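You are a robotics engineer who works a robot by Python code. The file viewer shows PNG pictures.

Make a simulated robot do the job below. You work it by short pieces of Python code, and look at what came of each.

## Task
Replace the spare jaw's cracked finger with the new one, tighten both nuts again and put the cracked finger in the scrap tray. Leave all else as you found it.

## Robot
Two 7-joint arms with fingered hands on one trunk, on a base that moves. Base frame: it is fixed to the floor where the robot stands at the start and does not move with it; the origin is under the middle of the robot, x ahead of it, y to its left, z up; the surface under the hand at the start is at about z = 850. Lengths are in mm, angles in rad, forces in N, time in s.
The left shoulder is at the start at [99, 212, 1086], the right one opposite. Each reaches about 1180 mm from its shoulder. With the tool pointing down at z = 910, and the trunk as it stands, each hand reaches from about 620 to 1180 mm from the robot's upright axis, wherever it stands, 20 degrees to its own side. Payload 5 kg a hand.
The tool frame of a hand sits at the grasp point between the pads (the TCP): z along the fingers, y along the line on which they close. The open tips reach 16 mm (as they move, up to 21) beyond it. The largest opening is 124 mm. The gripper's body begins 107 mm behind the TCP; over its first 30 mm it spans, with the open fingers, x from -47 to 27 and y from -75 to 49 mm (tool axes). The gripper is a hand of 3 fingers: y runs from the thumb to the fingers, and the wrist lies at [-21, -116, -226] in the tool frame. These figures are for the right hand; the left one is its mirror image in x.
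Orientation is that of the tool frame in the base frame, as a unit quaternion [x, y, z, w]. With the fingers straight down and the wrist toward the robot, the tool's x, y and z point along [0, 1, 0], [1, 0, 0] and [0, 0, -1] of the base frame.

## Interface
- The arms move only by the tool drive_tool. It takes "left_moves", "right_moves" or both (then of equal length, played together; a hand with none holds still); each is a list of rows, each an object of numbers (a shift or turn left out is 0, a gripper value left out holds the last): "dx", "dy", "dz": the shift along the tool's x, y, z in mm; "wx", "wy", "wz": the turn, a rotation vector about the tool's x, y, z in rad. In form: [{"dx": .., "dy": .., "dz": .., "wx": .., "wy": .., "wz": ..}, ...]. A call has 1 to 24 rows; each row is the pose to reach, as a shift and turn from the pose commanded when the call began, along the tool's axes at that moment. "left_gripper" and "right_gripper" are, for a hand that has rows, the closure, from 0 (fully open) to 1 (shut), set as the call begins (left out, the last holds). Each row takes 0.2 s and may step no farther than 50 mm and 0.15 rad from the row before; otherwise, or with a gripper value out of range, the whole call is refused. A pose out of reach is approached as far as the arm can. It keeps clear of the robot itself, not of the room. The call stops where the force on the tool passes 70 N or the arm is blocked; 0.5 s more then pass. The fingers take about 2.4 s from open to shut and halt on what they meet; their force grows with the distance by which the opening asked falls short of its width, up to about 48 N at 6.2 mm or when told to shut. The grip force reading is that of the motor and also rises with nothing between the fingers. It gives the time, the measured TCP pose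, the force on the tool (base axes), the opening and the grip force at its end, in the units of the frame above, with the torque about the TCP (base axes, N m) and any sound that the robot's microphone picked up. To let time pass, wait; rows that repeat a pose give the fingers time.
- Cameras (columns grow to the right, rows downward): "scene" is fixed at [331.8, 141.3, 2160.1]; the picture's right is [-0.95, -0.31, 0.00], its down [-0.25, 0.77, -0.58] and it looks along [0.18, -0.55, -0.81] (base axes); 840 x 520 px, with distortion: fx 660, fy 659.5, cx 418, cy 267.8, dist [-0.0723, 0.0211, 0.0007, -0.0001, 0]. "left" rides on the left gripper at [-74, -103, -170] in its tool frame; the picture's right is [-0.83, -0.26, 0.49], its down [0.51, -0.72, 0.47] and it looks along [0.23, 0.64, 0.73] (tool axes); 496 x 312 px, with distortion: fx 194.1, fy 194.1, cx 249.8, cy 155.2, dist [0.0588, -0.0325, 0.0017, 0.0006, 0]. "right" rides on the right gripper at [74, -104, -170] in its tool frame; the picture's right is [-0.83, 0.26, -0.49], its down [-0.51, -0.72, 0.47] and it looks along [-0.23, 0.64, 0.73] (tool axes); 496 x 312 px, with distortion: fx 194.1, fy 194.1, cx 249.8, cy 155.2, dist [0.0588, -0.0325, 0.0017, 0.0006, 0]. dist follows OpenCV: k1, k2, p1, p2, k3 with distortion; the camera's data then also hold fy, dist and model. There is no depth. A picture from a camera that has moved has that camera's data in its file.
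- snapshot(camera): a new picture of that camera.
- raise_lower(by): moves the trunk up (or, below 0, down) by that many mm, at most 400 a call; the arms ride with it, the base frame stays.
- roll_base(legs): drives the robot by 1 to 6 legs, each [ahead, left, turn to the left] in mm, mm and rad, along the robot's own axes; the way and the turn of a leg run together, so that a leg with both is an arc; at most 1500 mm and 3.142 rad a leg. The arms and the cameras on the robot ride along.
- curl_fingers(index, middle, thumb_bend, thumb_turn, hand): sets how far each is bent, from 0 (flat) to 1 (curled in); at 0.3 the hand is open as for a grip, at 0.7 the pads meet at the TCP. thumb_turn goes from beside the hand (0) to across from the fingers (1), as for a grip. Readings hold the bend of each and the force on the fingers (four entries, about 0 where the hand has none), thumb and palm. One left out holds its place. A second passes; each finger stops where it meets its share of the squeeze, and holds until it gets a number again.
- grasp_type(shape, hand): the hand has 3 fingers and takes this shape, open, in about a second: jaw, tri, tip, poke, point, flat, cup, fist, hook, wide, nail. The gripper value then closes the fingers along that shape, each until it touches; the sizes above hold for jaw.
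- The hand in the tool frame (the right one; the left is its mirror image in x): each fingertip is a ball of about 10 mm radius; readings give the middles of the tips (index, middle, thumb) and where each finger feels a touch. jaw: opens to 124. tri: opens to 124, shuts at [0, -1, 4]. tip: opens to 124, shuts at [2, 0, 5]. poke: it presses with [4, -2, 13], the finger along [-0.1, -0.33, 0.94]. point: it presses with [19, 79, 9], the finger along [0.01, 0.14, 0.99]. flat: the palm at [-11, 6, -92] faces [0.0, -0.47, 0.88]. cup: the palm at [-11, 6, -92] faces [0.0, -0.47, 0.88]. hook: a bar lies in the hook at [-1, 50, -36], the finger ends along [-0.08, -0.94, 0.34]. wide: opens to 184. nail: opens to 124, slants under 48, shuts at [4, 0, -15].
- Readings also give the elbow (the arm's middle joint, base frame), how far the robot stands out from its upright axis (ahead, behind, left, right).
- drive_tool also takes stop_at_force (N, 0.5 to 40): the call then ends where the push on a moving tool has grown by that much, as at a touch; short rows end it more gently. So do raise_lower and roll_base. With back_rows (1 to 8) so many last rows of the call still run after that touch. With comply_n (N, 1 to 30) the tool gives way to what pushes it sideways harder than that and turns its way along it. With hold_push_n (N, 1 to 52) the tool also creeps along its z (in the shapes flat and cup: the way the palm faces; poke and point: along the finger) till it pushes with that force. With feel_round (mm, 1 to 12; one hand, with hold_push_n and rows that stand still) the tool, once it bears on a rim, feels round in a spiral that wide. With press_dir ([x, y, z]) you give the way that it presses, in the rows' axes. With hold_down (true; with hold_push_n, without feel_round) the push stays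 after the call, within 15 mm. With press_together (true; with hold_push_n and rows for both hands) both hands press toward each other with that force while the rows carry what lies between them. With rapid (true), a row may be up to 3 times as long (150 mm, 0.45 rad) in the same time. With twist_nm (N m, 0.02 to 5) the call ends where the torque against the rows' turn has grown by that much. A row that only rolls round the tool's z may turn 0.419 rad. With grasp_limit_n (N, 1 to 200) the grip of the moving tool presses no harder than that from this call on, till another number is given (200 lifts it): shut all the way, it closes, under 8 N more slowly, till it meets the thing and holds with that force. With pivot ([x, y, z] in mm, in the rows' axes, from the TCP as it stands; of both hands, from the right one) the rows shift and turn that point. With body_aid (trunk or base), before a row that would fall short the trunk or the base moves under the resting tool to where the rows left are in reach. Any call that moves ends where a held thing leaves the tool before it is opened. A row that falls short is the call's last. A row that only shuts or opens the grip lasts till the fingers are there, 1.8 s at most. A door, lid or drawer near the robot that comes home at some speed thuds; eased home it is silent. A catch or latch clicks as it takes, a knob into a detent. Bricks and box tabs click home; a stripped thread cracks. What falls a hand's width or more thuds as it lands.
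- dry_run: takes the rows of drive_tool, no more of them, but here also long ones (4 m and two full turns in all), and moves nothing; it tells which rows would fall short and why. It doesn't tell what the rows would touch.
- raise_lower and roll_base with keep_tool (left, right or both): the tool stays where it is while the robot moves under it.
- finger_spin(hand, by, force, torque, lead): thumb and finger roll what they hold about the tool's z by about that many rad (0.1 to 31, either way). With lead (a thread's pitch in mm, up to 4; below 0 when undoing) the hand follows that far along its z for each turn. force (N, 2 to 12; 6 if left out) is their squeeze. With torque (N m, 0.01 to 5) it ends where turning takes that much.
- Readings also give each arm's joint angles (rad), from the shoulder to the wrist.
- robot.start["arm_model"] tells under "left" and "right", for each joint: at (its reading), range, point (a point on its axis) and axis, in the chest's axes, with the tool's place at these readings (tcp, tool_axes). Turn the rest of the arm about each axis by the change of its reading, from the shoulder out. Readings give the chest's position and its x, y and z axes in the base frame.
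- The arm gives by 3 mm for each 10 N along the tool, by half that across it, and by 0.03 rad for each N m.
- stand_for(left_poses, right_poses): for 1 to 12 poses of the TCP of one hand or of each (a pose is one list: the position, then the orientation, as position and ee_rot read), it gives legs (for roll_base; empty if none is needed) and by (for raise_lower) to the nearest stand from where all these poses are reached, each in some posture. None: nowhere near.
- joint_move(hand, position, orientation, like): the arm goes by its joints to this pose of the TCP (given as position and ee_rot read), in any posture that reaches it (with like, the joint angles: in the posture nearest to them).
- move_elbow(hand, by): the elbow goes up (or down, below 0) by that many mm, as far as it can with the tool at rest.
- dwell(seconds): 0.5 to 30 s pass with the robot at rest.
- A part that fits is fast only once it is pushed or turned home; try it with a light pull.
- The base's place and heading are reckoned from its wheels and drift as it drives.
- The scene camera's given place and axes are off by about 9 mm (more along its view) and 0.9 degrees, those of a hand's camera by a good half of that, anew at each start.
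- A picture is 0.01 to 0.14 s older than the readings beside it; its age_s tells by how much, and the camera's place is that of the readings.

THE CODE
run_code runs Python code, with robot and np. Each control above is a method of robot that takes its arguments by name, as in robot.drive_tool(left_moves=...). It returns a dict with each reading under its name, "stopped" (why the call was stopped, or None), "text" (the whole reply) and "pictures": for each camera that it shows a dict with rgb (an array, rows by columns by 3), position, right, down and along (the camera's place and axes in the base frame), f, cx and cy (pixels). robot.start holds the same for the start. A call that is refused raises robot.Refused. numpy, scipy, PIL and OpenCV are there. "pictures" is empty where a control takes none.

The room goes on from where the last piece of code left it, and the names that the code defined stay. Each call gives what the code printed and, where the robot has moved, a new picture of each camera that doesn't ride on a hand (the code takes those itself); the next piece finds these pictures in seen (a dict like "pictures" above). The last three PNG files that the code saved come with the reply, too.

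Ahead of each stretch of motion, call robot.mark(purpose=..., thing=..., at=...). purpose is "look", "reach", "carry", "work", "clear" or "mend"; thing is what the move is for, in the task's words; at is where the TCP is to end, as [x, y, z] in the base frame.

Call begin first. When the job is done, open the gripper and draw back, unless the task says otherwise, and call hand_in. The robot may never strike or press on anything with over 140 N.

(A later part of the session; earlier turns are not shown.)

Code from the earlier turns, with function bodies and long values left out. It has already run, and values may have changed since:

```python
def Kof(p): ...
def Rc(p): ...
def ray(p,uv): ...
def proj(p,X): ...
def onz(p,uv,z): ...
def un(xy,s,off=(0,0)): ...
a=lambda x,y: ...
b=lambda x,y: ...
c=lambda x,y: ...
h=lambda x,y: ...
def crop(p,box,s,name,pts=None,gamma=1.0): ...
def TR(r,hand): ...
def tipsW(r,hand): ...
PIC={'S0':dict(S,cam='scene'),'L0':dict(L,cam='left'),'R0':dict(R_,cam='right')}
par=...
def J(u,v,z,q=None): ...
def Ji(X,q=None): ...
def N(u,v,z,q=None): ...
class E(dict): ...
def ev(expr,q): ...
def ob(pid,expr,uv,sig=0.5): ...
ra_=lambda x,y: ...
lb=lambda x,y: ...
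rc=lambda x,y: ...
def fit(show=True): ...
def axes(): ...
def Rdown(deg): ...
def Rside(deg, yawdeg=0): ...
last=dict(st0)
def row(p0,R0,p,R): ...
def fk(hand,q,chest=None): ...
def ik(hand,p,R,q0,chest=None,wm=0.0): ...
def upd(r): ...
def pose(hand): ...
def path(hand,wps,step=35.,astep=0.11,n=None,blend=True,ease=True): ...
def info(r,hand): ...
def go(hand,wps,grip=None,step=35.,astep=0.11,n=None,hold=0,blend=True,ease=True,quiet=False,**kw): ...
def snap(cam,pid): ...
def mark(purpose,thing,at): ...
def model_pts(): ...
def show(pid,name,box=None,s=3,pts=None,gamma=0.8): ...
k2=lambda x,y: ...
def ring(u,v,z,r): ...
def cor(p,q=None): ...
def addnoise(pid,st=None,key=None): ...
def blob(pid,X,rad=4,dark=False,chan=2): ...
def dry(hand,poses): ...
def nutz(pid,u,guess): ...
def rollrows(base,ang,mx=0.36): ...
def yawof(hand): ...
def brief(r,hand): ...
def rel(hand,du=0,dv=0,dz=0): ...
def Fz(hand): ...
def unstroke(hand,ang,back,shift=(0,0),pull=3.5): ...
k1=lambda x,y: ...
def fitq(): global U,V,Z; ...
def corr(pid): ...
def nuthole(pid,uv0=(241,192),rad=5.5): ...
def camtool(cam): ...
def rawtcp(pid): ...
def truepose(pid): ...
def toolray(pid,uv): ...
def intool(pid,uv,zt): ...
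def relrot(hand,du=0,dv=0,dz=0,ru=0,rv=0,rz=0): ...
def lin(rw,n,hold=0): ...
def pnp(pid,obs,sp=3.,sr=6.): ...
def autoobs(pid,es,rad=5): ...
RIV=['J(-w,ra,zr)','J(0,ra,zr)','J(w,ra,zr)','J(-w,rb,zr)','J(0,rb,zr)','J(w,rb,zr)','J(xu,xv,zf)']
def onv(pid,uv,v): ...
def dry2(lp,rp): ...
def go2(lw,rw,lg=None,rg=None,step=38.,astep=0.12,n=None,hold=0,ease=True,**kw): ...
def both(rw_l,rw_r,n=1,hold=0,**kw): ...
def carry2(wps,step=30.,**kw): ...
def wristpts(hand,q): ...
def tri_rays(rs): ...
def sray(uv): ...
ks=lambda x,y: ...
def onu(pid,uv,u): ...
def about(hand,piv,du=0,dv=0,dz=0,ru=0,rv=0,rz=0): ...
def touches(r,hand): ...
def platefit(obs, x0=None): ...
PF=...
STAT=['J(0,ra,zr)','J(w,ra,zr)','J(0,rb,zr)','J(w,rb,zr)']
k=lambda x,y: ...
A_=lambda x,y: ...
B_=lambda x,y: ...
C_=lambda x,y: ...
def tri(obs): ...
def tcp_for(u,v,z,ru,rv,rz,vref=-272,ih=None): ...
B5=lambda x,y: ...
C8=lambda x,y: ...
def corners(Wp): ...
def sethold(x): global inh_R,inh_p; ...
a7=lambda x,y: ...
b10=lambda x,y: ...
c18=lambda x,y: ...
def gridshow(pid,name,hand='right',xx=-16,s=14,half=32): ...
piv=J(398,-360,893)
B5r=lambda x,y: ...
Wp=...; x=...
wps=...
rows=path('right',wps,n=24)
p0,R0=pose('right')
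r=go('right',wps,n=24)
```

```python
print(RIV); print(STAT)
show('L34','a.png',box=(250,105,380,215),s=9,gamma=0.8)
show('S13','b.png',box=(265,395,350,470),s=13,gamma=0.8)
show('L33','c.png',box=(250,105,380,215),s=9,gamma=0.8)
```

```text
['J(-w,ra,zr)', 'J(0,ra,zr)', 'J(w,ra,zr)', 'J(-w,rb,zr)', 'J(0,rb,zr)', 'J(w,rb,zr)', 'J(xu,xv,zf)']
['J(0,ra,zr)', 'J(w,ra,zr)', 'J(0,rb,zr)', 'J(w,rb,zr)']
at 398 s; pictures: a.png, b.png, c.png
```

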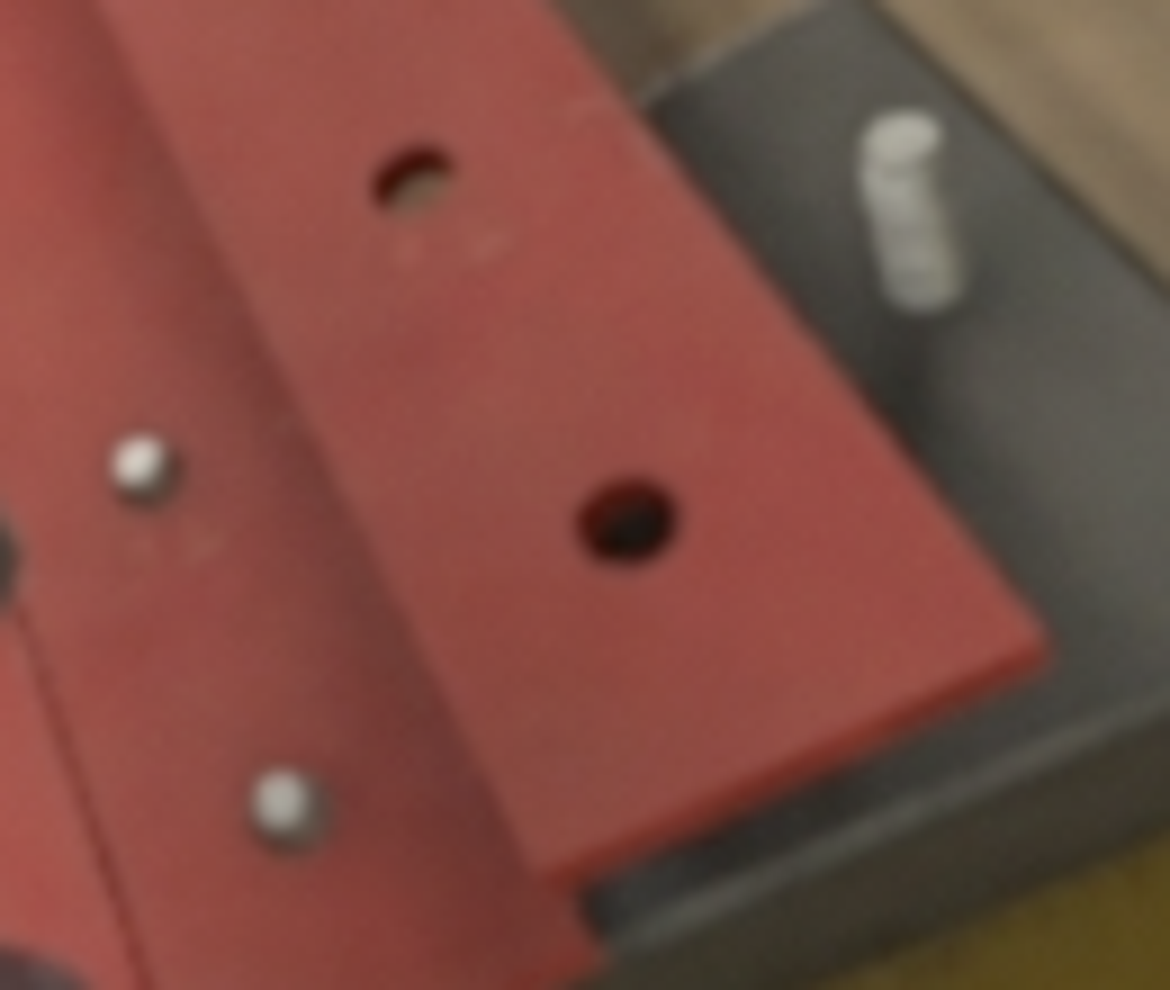

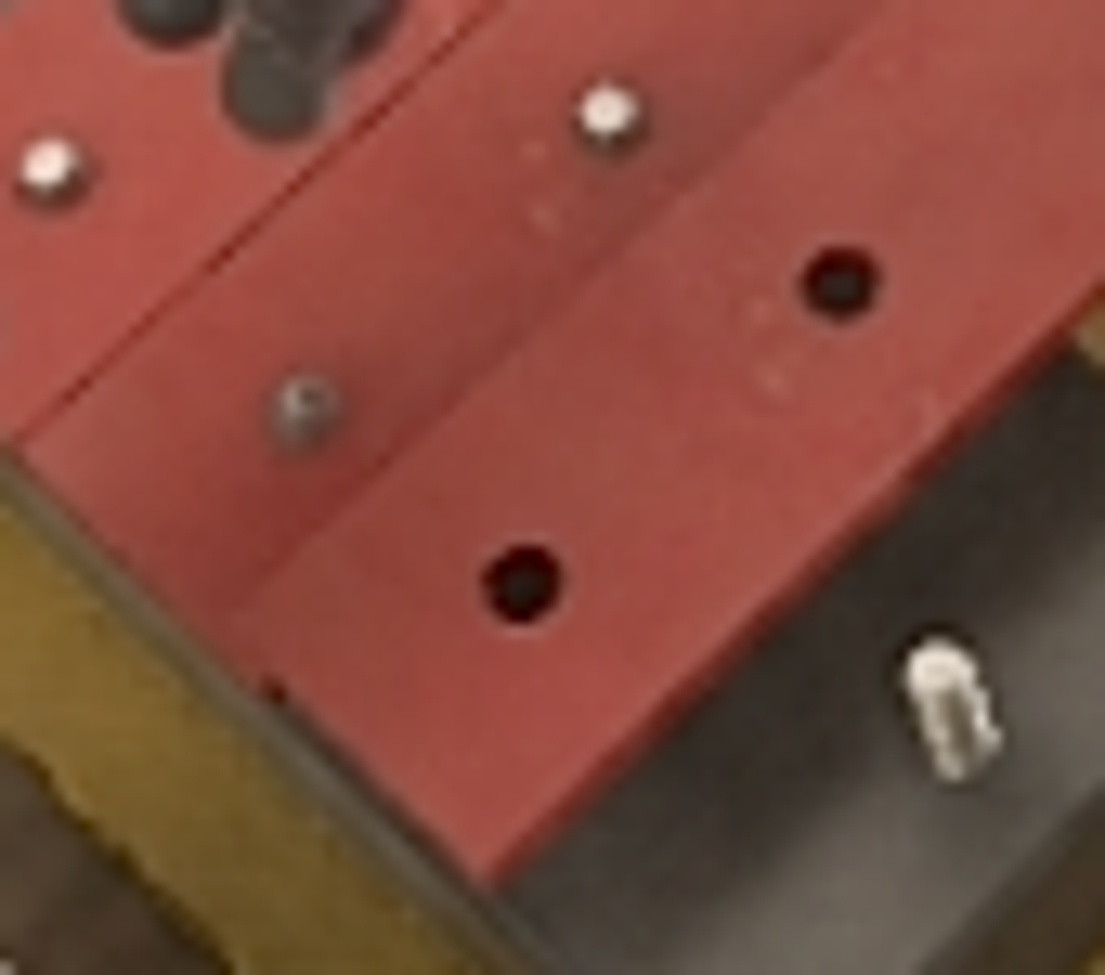

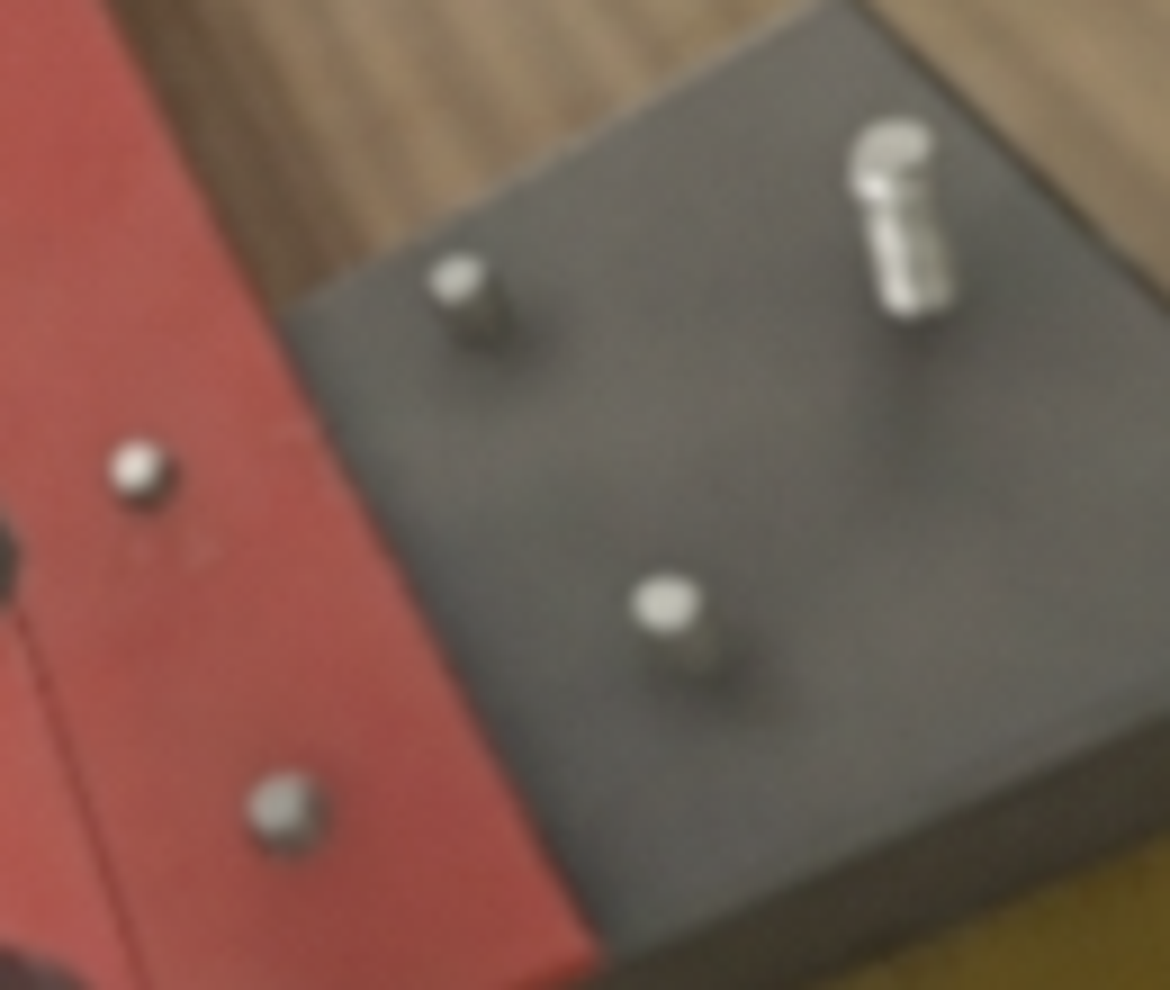

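```python
def cblob(pid,X,rad=6,uv0=None,thr=28):
    p=PIC[pid]; uv=proj(cor(p),X)[0] if uv0 is None else np.array(uv0,float); g=p['rgb'].astype(float); c0=uv.copy()
    yy,xx=np.mgrid[0:g.shape[0],0:g.shape[1]]
    for it in range(5):
        d=np.hypot(xx-c0[0],yy-c0[1]); bg=np.median(g[(d>rad)&(d<rad+2)],axis=0); m=d<=rad
        w=np.linalg.norm(g[m]-bg,axis=1); w=np.clip((w-thr*0.6)/thr,0,1)
        if w.sum()<1: return None
        c0=np.array([(xx[m]*w).sum(),(yy[m]*w).sum()])/w.sum()
    return c0
PINS=['J(0,d,zpt)','J(0,-d,zpt)','J(w,d,zpt)','J(w,-d,zpt)']; SL=['J(-w,d,zpt)','J(-w,-d,zpt)']
def reg(pid,es,rad=4):
    o=autoobs(pid,es,rad); pnp(pid,o,1.5,3); o=autoobs(pid,es,rad)
    print('  ',[(e,np.round(uv-proj(cor(PIC[pid]),ev(e,par))[0],1).tolist()) for e,uv in o])
reg('L33',STAT+PINS[:2]+SL); reg('L34',STAT+PINS[:2])
reg('R38',STAT+PINS)
for pid in ('S12','S13'):
    print(pid,[(e,np.round(blob(pid,ev(e,par),3)[1],2).tolist()) for e in STAT+PINS[:2]+PINS[3:]+(SL if pid=='S12' else [])])
```

```text
L33 pnp [ 1.41  0.56 -0.38 -0.29 -0.75  0.77] res 0.2
   [('J(0,ra,zr)', [0.1, -0.2]), ('J(w,ra,zr)', [0.2, 0.2]), ('J(0,rb,zr)', [-0.1, 0.0]), ('J(w,rb,zr)', [-0.0, -0.1]), ('J(0,d,zpt)', [0.1, 0.0]), ('J(0,-d,zpt)', [-0.1, 0.1]), ('J(-w,d,zpt)', [-0.0, -0.1]), ('J(-w,-d,zpt)', [-0.1, -0.1])]
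L34 pnp [ 0.57  0.54 -0.15 -0.87 -0.07  2.9 ] res 0.39
   [('J(0,ra,zr)', [-0.1, -0.0]), ('J(w,ra,zr)', [0.1, 0.0]), ('J(0,rb,zr)', [0.4, -0.3]), ('J(w,rb,zr)', [0.0, 0.1]), ('J(0,d,zpt)', [-0.0, -0.1]), ('J(0,-d,zpt)', [-0.1, 0.0])]
R38 pnp [ 1.15 -0.02  0.4   1.11 -2.77 -2.07] res 0.65
   [('J(0,ra,zr)', [-0.2, 0.7]), ('J(w,ra,zr)', [-0.1, 0.0]), ('J(0,rb,zr)', [-0.2, -0.2]), ('J(w,rb,zr)', [-0.1, -0.6]), ('J(0,d,zpt)', [0.3, 0.1]), ('J(0,-d,zpt)', [0.3, -0.0]), ('J(w,d,zpt)', [-0.1, -0.2]), ('J(w,-d,zpt)', [-0.1, -0.4])]
S12 [('J(0,ra,zr)', [-0.0, -0.03]), ('J(w,ra,zr)', [-0.22, -0.04]), ('J(0,rb,zr)', [-0.18, -0.13]), ('J(w,rb,zr)', [-0.1, -0.08]), ('J(0,d,zpt)', [0.59, 0.06]), ('J(0,-d,zpt)', [0.05, 0.04]), ('J(w,-d,zpt)', [0.44, -0.95]), ('J(-w,d,zpt)', [0.12, 0.05]), ('J(-w,-d,zpt)', [0.04, -0.02])]
S13 [('J(0,ra,zr)', [-0.46, -0.1]), ('J(w,ra,zr)', [-0.23, -0.1]), ('J(0,rb,zr)', [-0.18, -0.14]), ('J(w,rb,zr)', [-0.11, -0.04]), ('J(0,d,zpt)', [-0.2, 0.12]), ('J(0,-d,zpt)', [-0.02, 0.05]), ('J(w,-d,zpt)', [0.08, -2.21])]
at 398 s; pictures: none, as the robot has not moved
```

```python
a9=lambda x,y:un((x,y),9,(250,105)); b13=lambda x,y:un((x,y),13,(265,395)); B5j=lambda x,y:un((x,y),5,(250,250))
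print(cblob('L34',None,7,a9(628,522)),a9(628,522),cblob('L34',None,7,a9(415,182),thr=20),a9(415,182))
o=[('L34',PF['ha'],cblob('L34',None,7,a9(628,522))),('L34',PF['hb'],a9(414,181)),('L34',PF['rootN'],a9(1043,637)),('L34',PF['rootF'],a9(533,878)),
   ('S13',PF['ha'],cblob('S13',None,5,b13(521,585))),('S13',PF['hb'],cblob('S13',None,5,b13(841,284))),('S13',PF['rb'],cblob('S13',None,5,B5j(1031,235))),
   ('R38',PF['ra'],cblob('R38',None,9,h(708,478))),('R38',PF['rb'],cblob('R38',None,11,h(409,306))),('R38',PF['tipN'],h(336,167)),('R38',PF['tipF'],h(307,329))]
x,Wp=platefit(o,[-64,-200,951,0,0,0]); corners(Wp); sethold(x)
print([(pid,np.round(proj(cor(PIC[pid]),Wp(pt))[0]-uv,2).tolist()) for pid,pt,uv in o])
```

```text
[319.3  162.68] (319.3333333333333, 162.55555555555554) [295.23 124.26] (295.6666666666667, 124.77777777777777)
plate [ -61.29 -198.92  949.84   -0.34    0.84   -0.76] sd [0.24 0.24 0.48 0.07 0.64 0.06] maxres px 0.65
  hole a [-58.21  33.62 948.44] hole b [-59.07 -31.49 948.84] tip [ -64.46 -439.07  951.28]
rootF [-28.8  66.7 947.8]; rootN [-86.8  67.4 948.7]; rootFb [-28.9  66.6 940.1]; tipF [ -35.5 -439.3  950.9]; tipN [ -93.5 -438.5  951.7]; padF1 [ -36.  -298.4  925.3]; padF2 [ -37.8 -435.4  926.2]; ref [ -62.2 -270.9  950.3]; 
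euler rz,ru,rv [-0.76 -0.34  0.83] in hand [-71.24  25.14  -0.89]
[('L34', [0.1, 0.31]), ('L34', [0.03, 0.08]), ('L34', [0.1, -0.03]), ('L34', [-0.1, -0.28]), ('S13', [-0.07, -0.14]), ('S13', [-0.0, -0.12]), ('S13', [-0.08, 0.01]), ('R38', [-0.19, -0.05]), ('R38', [0.1, 0.38]), ('R38', [-0.16, -0.65]), ('R38', [0.26, 0.27])]
at 398 s; pictures: none, as the robot has not moved
```

```python
mark('carry','new finger',tcp_for(-59,-272,917.7,0,0,0)[0])
r=go('right',[tcp_for(-60.2,-272,937,-0.3,0.4,-0.22)],n=4)
def look(n_):
    global Lp,Rp,Sp
    Lp,Rp,Sp=f'L{n_}',f'R{n_}',f'S{n_}'
    snap('right',Rp); snap('scene',Sp); snap('left',Lp)
    for pid,es in ((Lp,STAT+PINS[:2]),(Rp,STAT+PINS)):
        o=autoobs(pid,es,4); pnp(pid,o,1.5,3)
look(40)
show(Lp,'a.png',box=(250,105,380,215),s=9,gamma=0.8); show(Sp,'b.png',box=(250,250,490,480),s=5); show(Rp,'c.png',s=3)
```

```text
right t 400.2 stop: None J [ -52.82 -272.51  958.7 ] z_J [0.964, 0.005, -0.265] y_J [-0.265, 0.024, -0.964]
   F [ -0.12   0.27 -20.1 ] T [-0.21 -0.14 -0.01] w 13.7 g 43.7 bend [0.52, 0.51, 0.73, 1.0] ff [33.5, 20.2, 0.0, 0.0, 33.4, 0.0]
   tips [[9.7, 35.1, 6.9], [-14.7, 33.7, 11.8], [8.0, 19.2, -16.5]] q [-0.56, 1.426, 1.421, 2.431, -2.035, 1.449, 1.148] chest [88.8, -1.3, 1079.5]
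   >> right_touch: [[11.4, 37.8, -29.9], [-15.7, 28.3, 10.2], [7.9, 26.1, -13.9]]
   >> right joints allow a turn about the tool's z of: [3.665, -1.047]
L40 pnp [ 0.54  0.5  -0.18 -0.88  0.04  2.52] res 0.25
R40 pnp [ 0.51  0.09  0.45  1.5  -1.43 -0.88] res 0.45
at 400 s; pictures: scene, a.png, b.png, c.png
```

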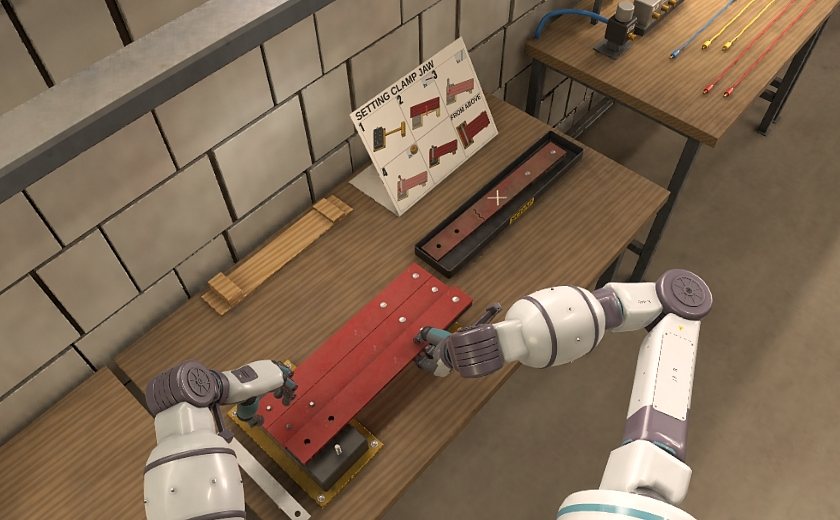

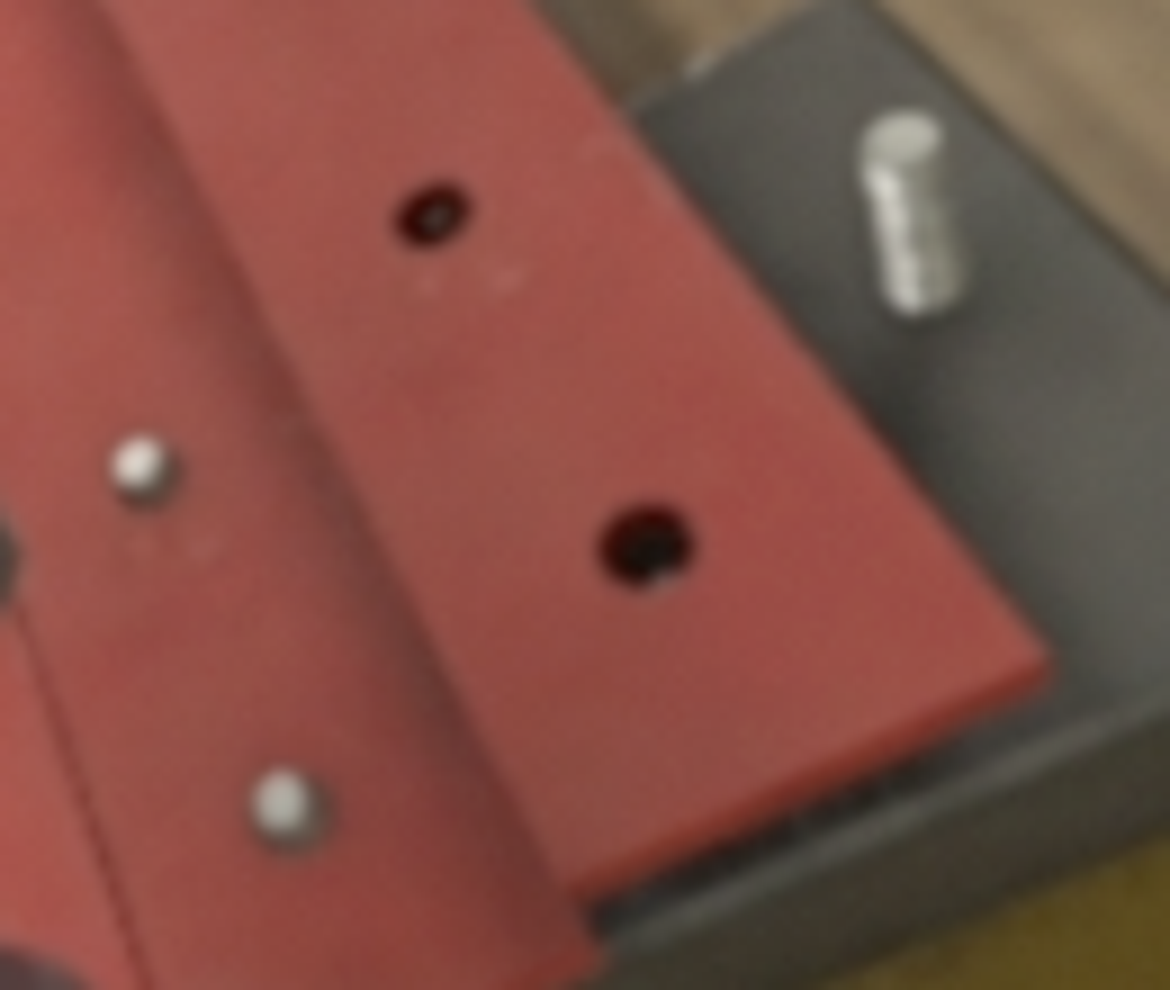

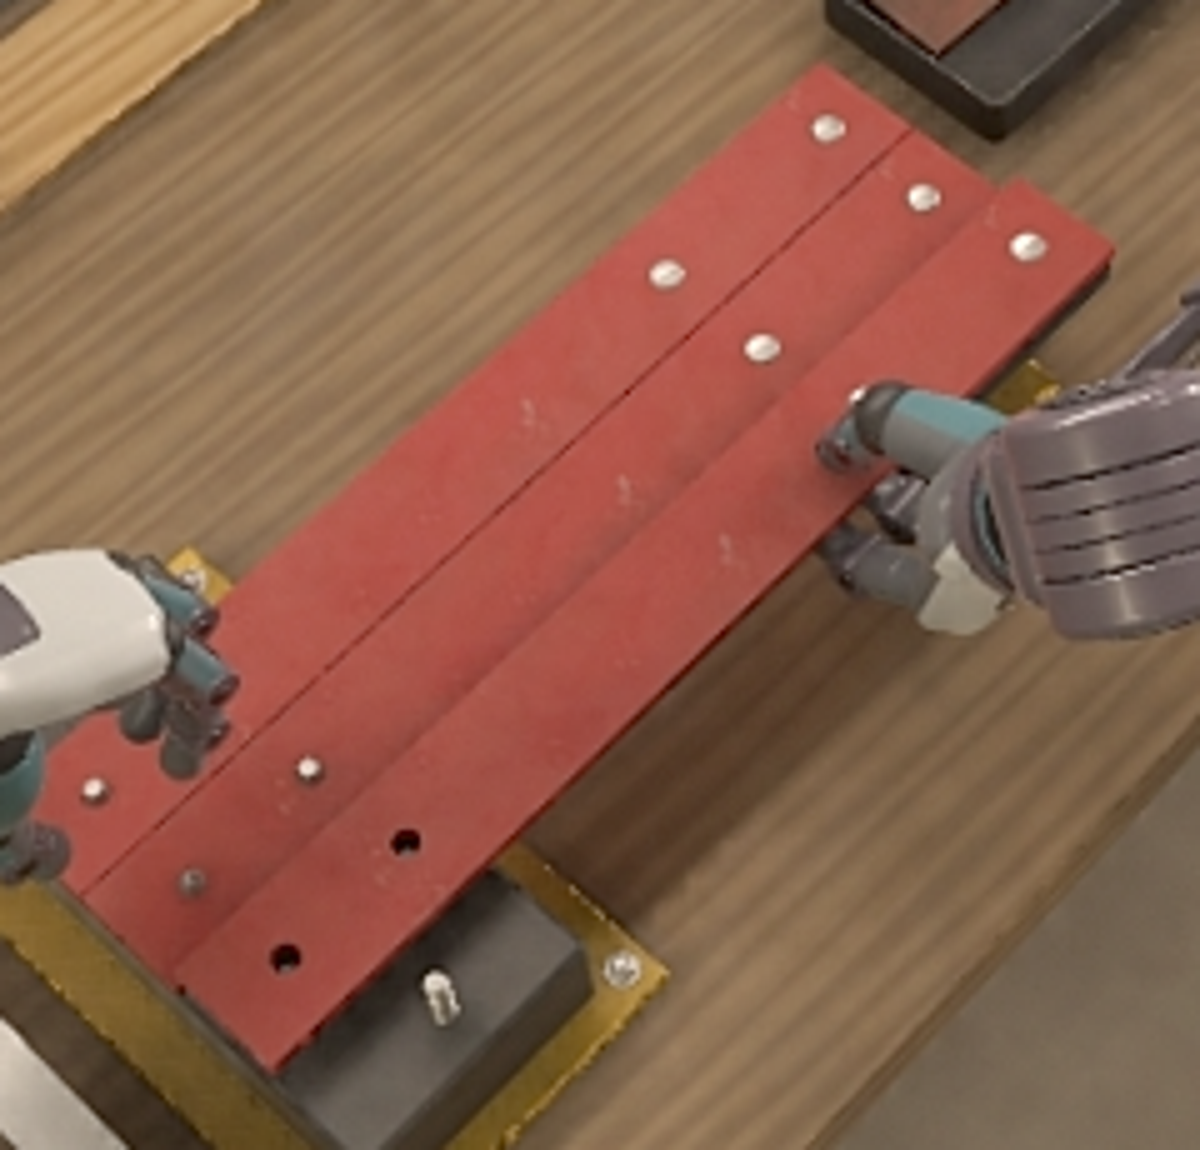

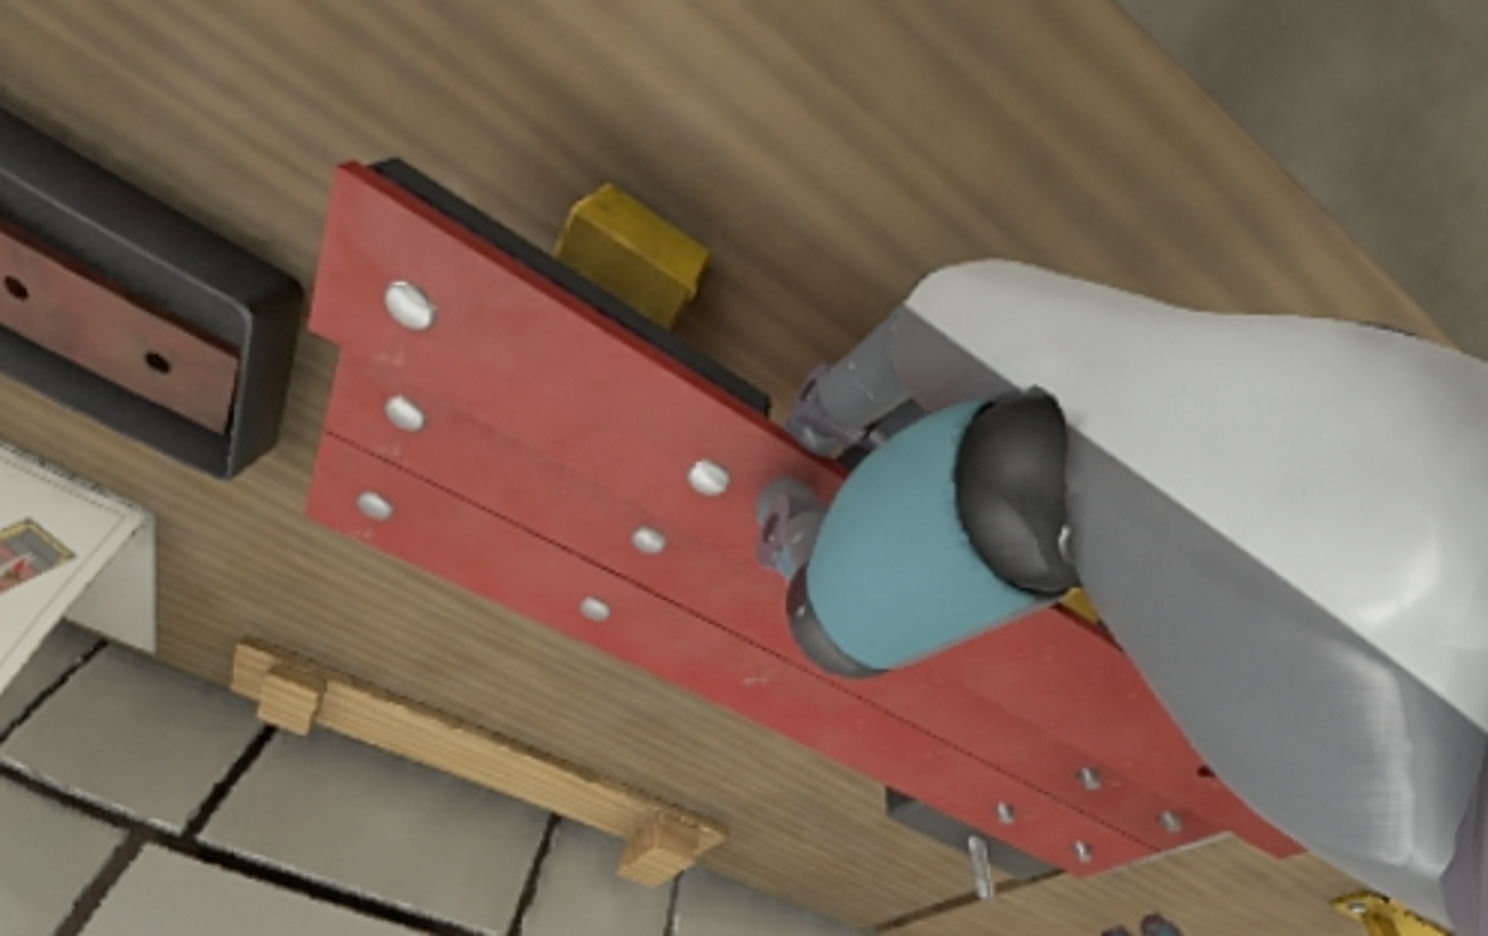

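```python
o=[(Lp,PF['ha'],cblob(Lp,None,7,a9(646,547))),(Lp,PF['hb'],cblob(Lp,None,7,a9(432,215))),(Lp,PF['rootN'],a9(1050,657)),(Lp,PF['rootF'],a9(563,893)),
   (Sp,PF['ha'],cblob(Sp,None,5,B5j(286,958))),(Sp,PF['hb'],cblob(Sp,None,5,B5j(405,842))),(Sp,PF['rb'],cblob(Sp,None,5,B5j(1028,246))),
   (Rp,PF['ra'],cblob(Rp,None,9,h(708,478))),(Rp,PF['rb'],cblob(Rp,None,11,h(409,306))),(Rp,PF['tipN'],h(336,167)),(Rp,PF['tipF'],h(307,329))]
x,Wp=platefit(o,[-60,-200,937,0,0,0]); corners(Wp); sethold(x)
print([(pid,np.round(proj(cor(PIC[pid]),Wp(pt))[0]-uv,2).tolist()) for pid,pt,uv in o])
```

```text
plate [ -60.45 -201.04  937.46   -0.1     1.01   -0.32] sd [0.25 0.25 0.51 0.08 0.68 0.06] maxres px 0.75
  hole a [-59.16  31.51 937.06] hole b [-59.52 -33.6  937.18] tip [ -61.78 -441.22  937.88]
rootF [-30.   64.8 936.5]; rootN [-88.   65.1 937.5]; rootFb [-30.1  64.8 928.8]; tipF [ -32.8 -441.2  937.4]; tipN [ -90.8 -440.9  938.4]; padF1 [ -34.4 -300.2  912.5]; padF2 [ -35.2 -437.2  912.7]; ref [ -60.8 -273.   937.6]; 
euler rz,ru,rv [-0.32 -0.1   1.01] in hand [-70.91  24.21  -1.37]
[('L40', [0.26, 0.44]), ('L40', [0.39, 0.17]), ('L40', [-0.27, -0.13]), ('L40', [-0.31, -0.71]), ('S40', [0.07, -0.03]), ('S40', [0.13, 0.07]), ('S40', [0.03, -0.09]), ('R40', [-0.01, 0.18]), ('R40', [-0.01, 0.71]), ('R40', [-0.08, -0.75]), ('R40', [0.43, 0.19])]
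at 400 s; pictures: none, as the robot has not moved
```

```python
rows=[relrot('right',0.5,0.9,-1.5,ru=-0.2,rz=0.06)]+[relrot('right',0.6,0.9,-d_,ru=-0.2,rz=0.08) for d_ in (4,7,10,13,16,19,22,25)]
r=upd(robot.drive_tool(right_moves=rows,stop_at_force=9)); info(r,'right')
look(41)
show(Lp,'a.png',box=(250,105,380,215),s=9,gamma=0.8); show(Sp,'b.png',box=(250,250,490,480),s=5); show(Rp,'c.png',s=3)
```

```text
right t 402.7 stop: stopped in row 9 (right hand): the force on the tool changed by as much as was asked; the commanded pose now lies on the row's line, as far along as the tool got J [ -52.81 -271.08  938.9 ] z_J [0.965, 0.012, -0.262] y_J [-0.262, 0.016, -0.965]
   F [  0.9    0.19 -15.6 ] T [-0.23 -0.17 -0.11] w 13.7 g 45.0 bend [0.52, 0.51, 0.73, 1.0] ff [33.7, 19.5, 0.1, 0.0, 36.7, 0.1]
   tips [[9.7, 35.1, 6.9], [-14.7, 33.7, 11.8], [8.0, 19.2, -16.5]] q [-0.574, 1.421, 1.377, 2.438, -2.082, 1.415, 1.159] chest [88.5, -0.9, 1079.5]
   >> right_touch: [[12.0, 38.1, -28.6], [-14.0, 27.9, 10.3], [8.4, 24.9, -13.8]]
   >> right joints allow a turn about the tool's z of: [3.665, -1.222]
   >> stopped in row 9 (right hand): the force on the tool changed by as much as was asked; the commanded pose now lies on the row's line, as far along as the tool got
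L41 pnp [ 0.69  0.64 -0.05 -0.67 -0.11  2.05] res 0.26
R41 pnp [ 1.36 -0.72  1.16  1.6  -0.55 -2.26] res 0.61
at 403 s; pictures: scene, a.png, b.png, c.png
```

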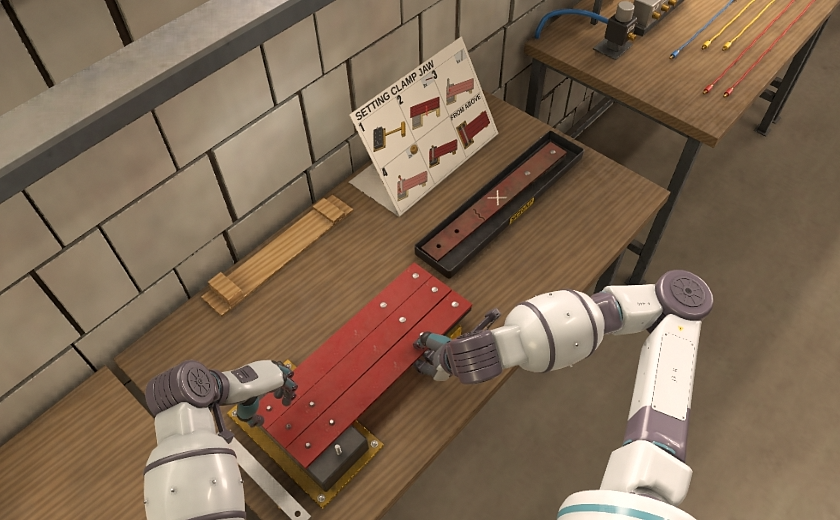

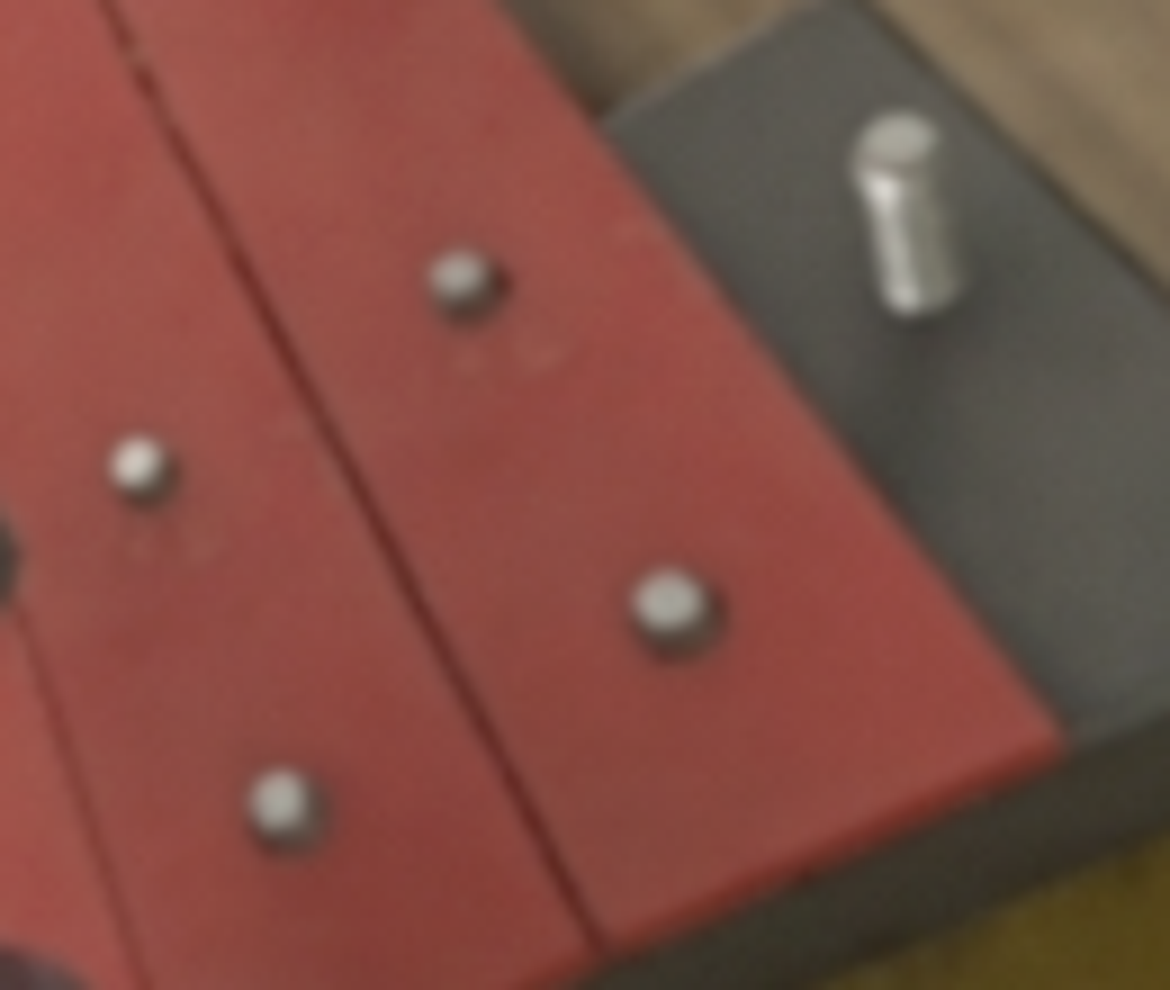

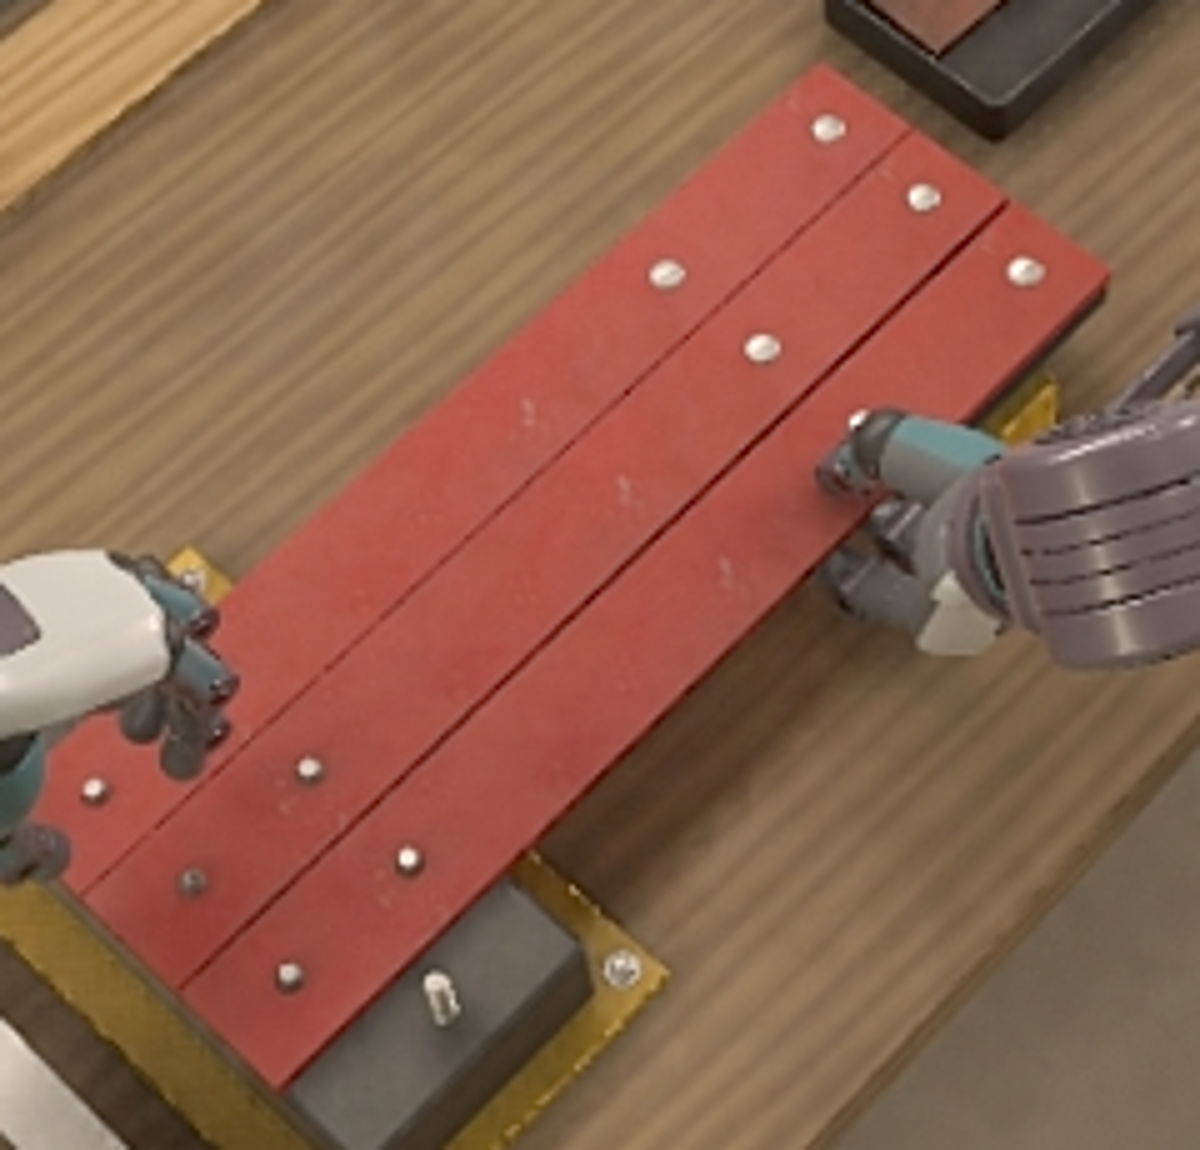

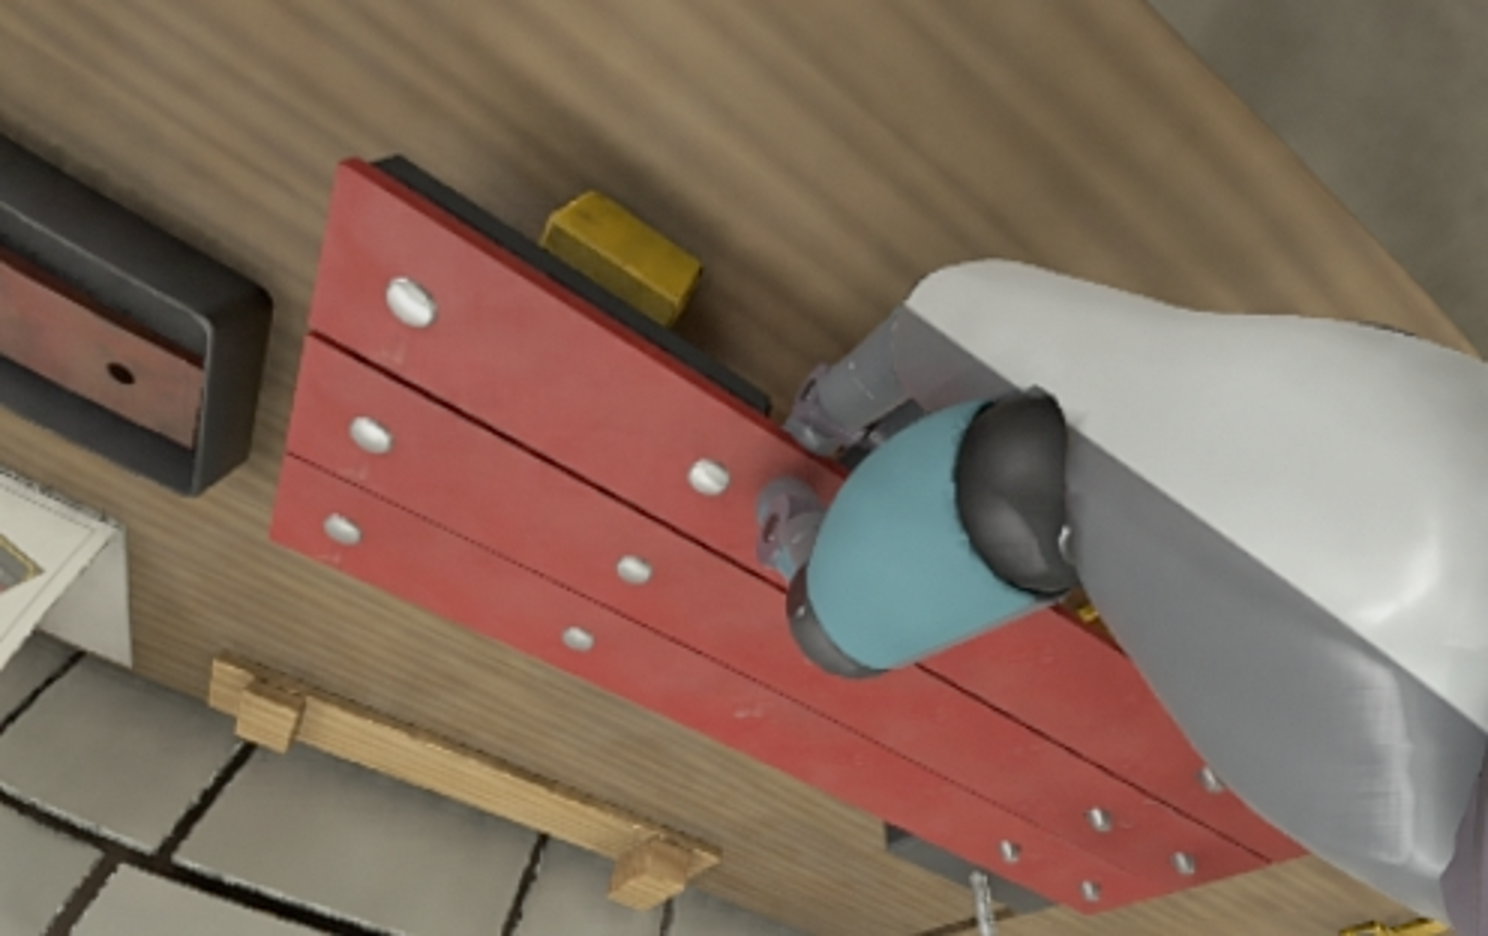

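```python
rows=[relrot('right',1.0,0,0.3,rz=0.15),relrot('right',1.6,0,0,rz=0.2),relrot('right',1.6,0,-3,rz=0.2),relrot('right',1.4,0,-6.5,rz=0.2)]
r=upd(robot.drive_tool(right_moves=rows)); info(r,'right')
look(42)
show(Lp,'a.png',box=(180,20,380,215),s=5,gamma=0.8); show(Rp,'c.png',s=3)
```

```text
right t 403.8 stop: None J [ -51.2  -271.23  937.7 ] z_J [0.964, 0.009, -0.265] y_J [-0.265, 0.012, -0.964]
   F [ 2.42 -0.99  3.8 ] T [-0.33  0.17 -0.02] w 13.4 g 47.1 bend [0.52, 0.52, 0.72, 1.0] ff [28.0, 17.2, 0.0, 0.1, 48.2, 0.0]
   tips [[10.2, 34.5, 7.1], [-15.5, 32.7, 12.4], [8.4, 18.6, -17.0]] q [-0.574, 1.422, 1.372, 2.433, -2.084, 1.414, 1.154] chest [87.7, 0.1, 1078.5]
   >> right_touch: [[12.2, 36.1, -28.2], [-15.2, 26.9, 10.8], [7.4, 24.9, -14.3]]
   >> right joints allow a turn about the tool's z of: [3.665, -1.222]
L42 pnp [-0.11  0.6  -0.51  0.07 -0.27  1.86] res 0.32
R42 pnp [ 0.88  0.41  2.09  3.36 -0.91 -2.54] res 0.54
at 404 s; pictures: scene, a.png, c.png
```

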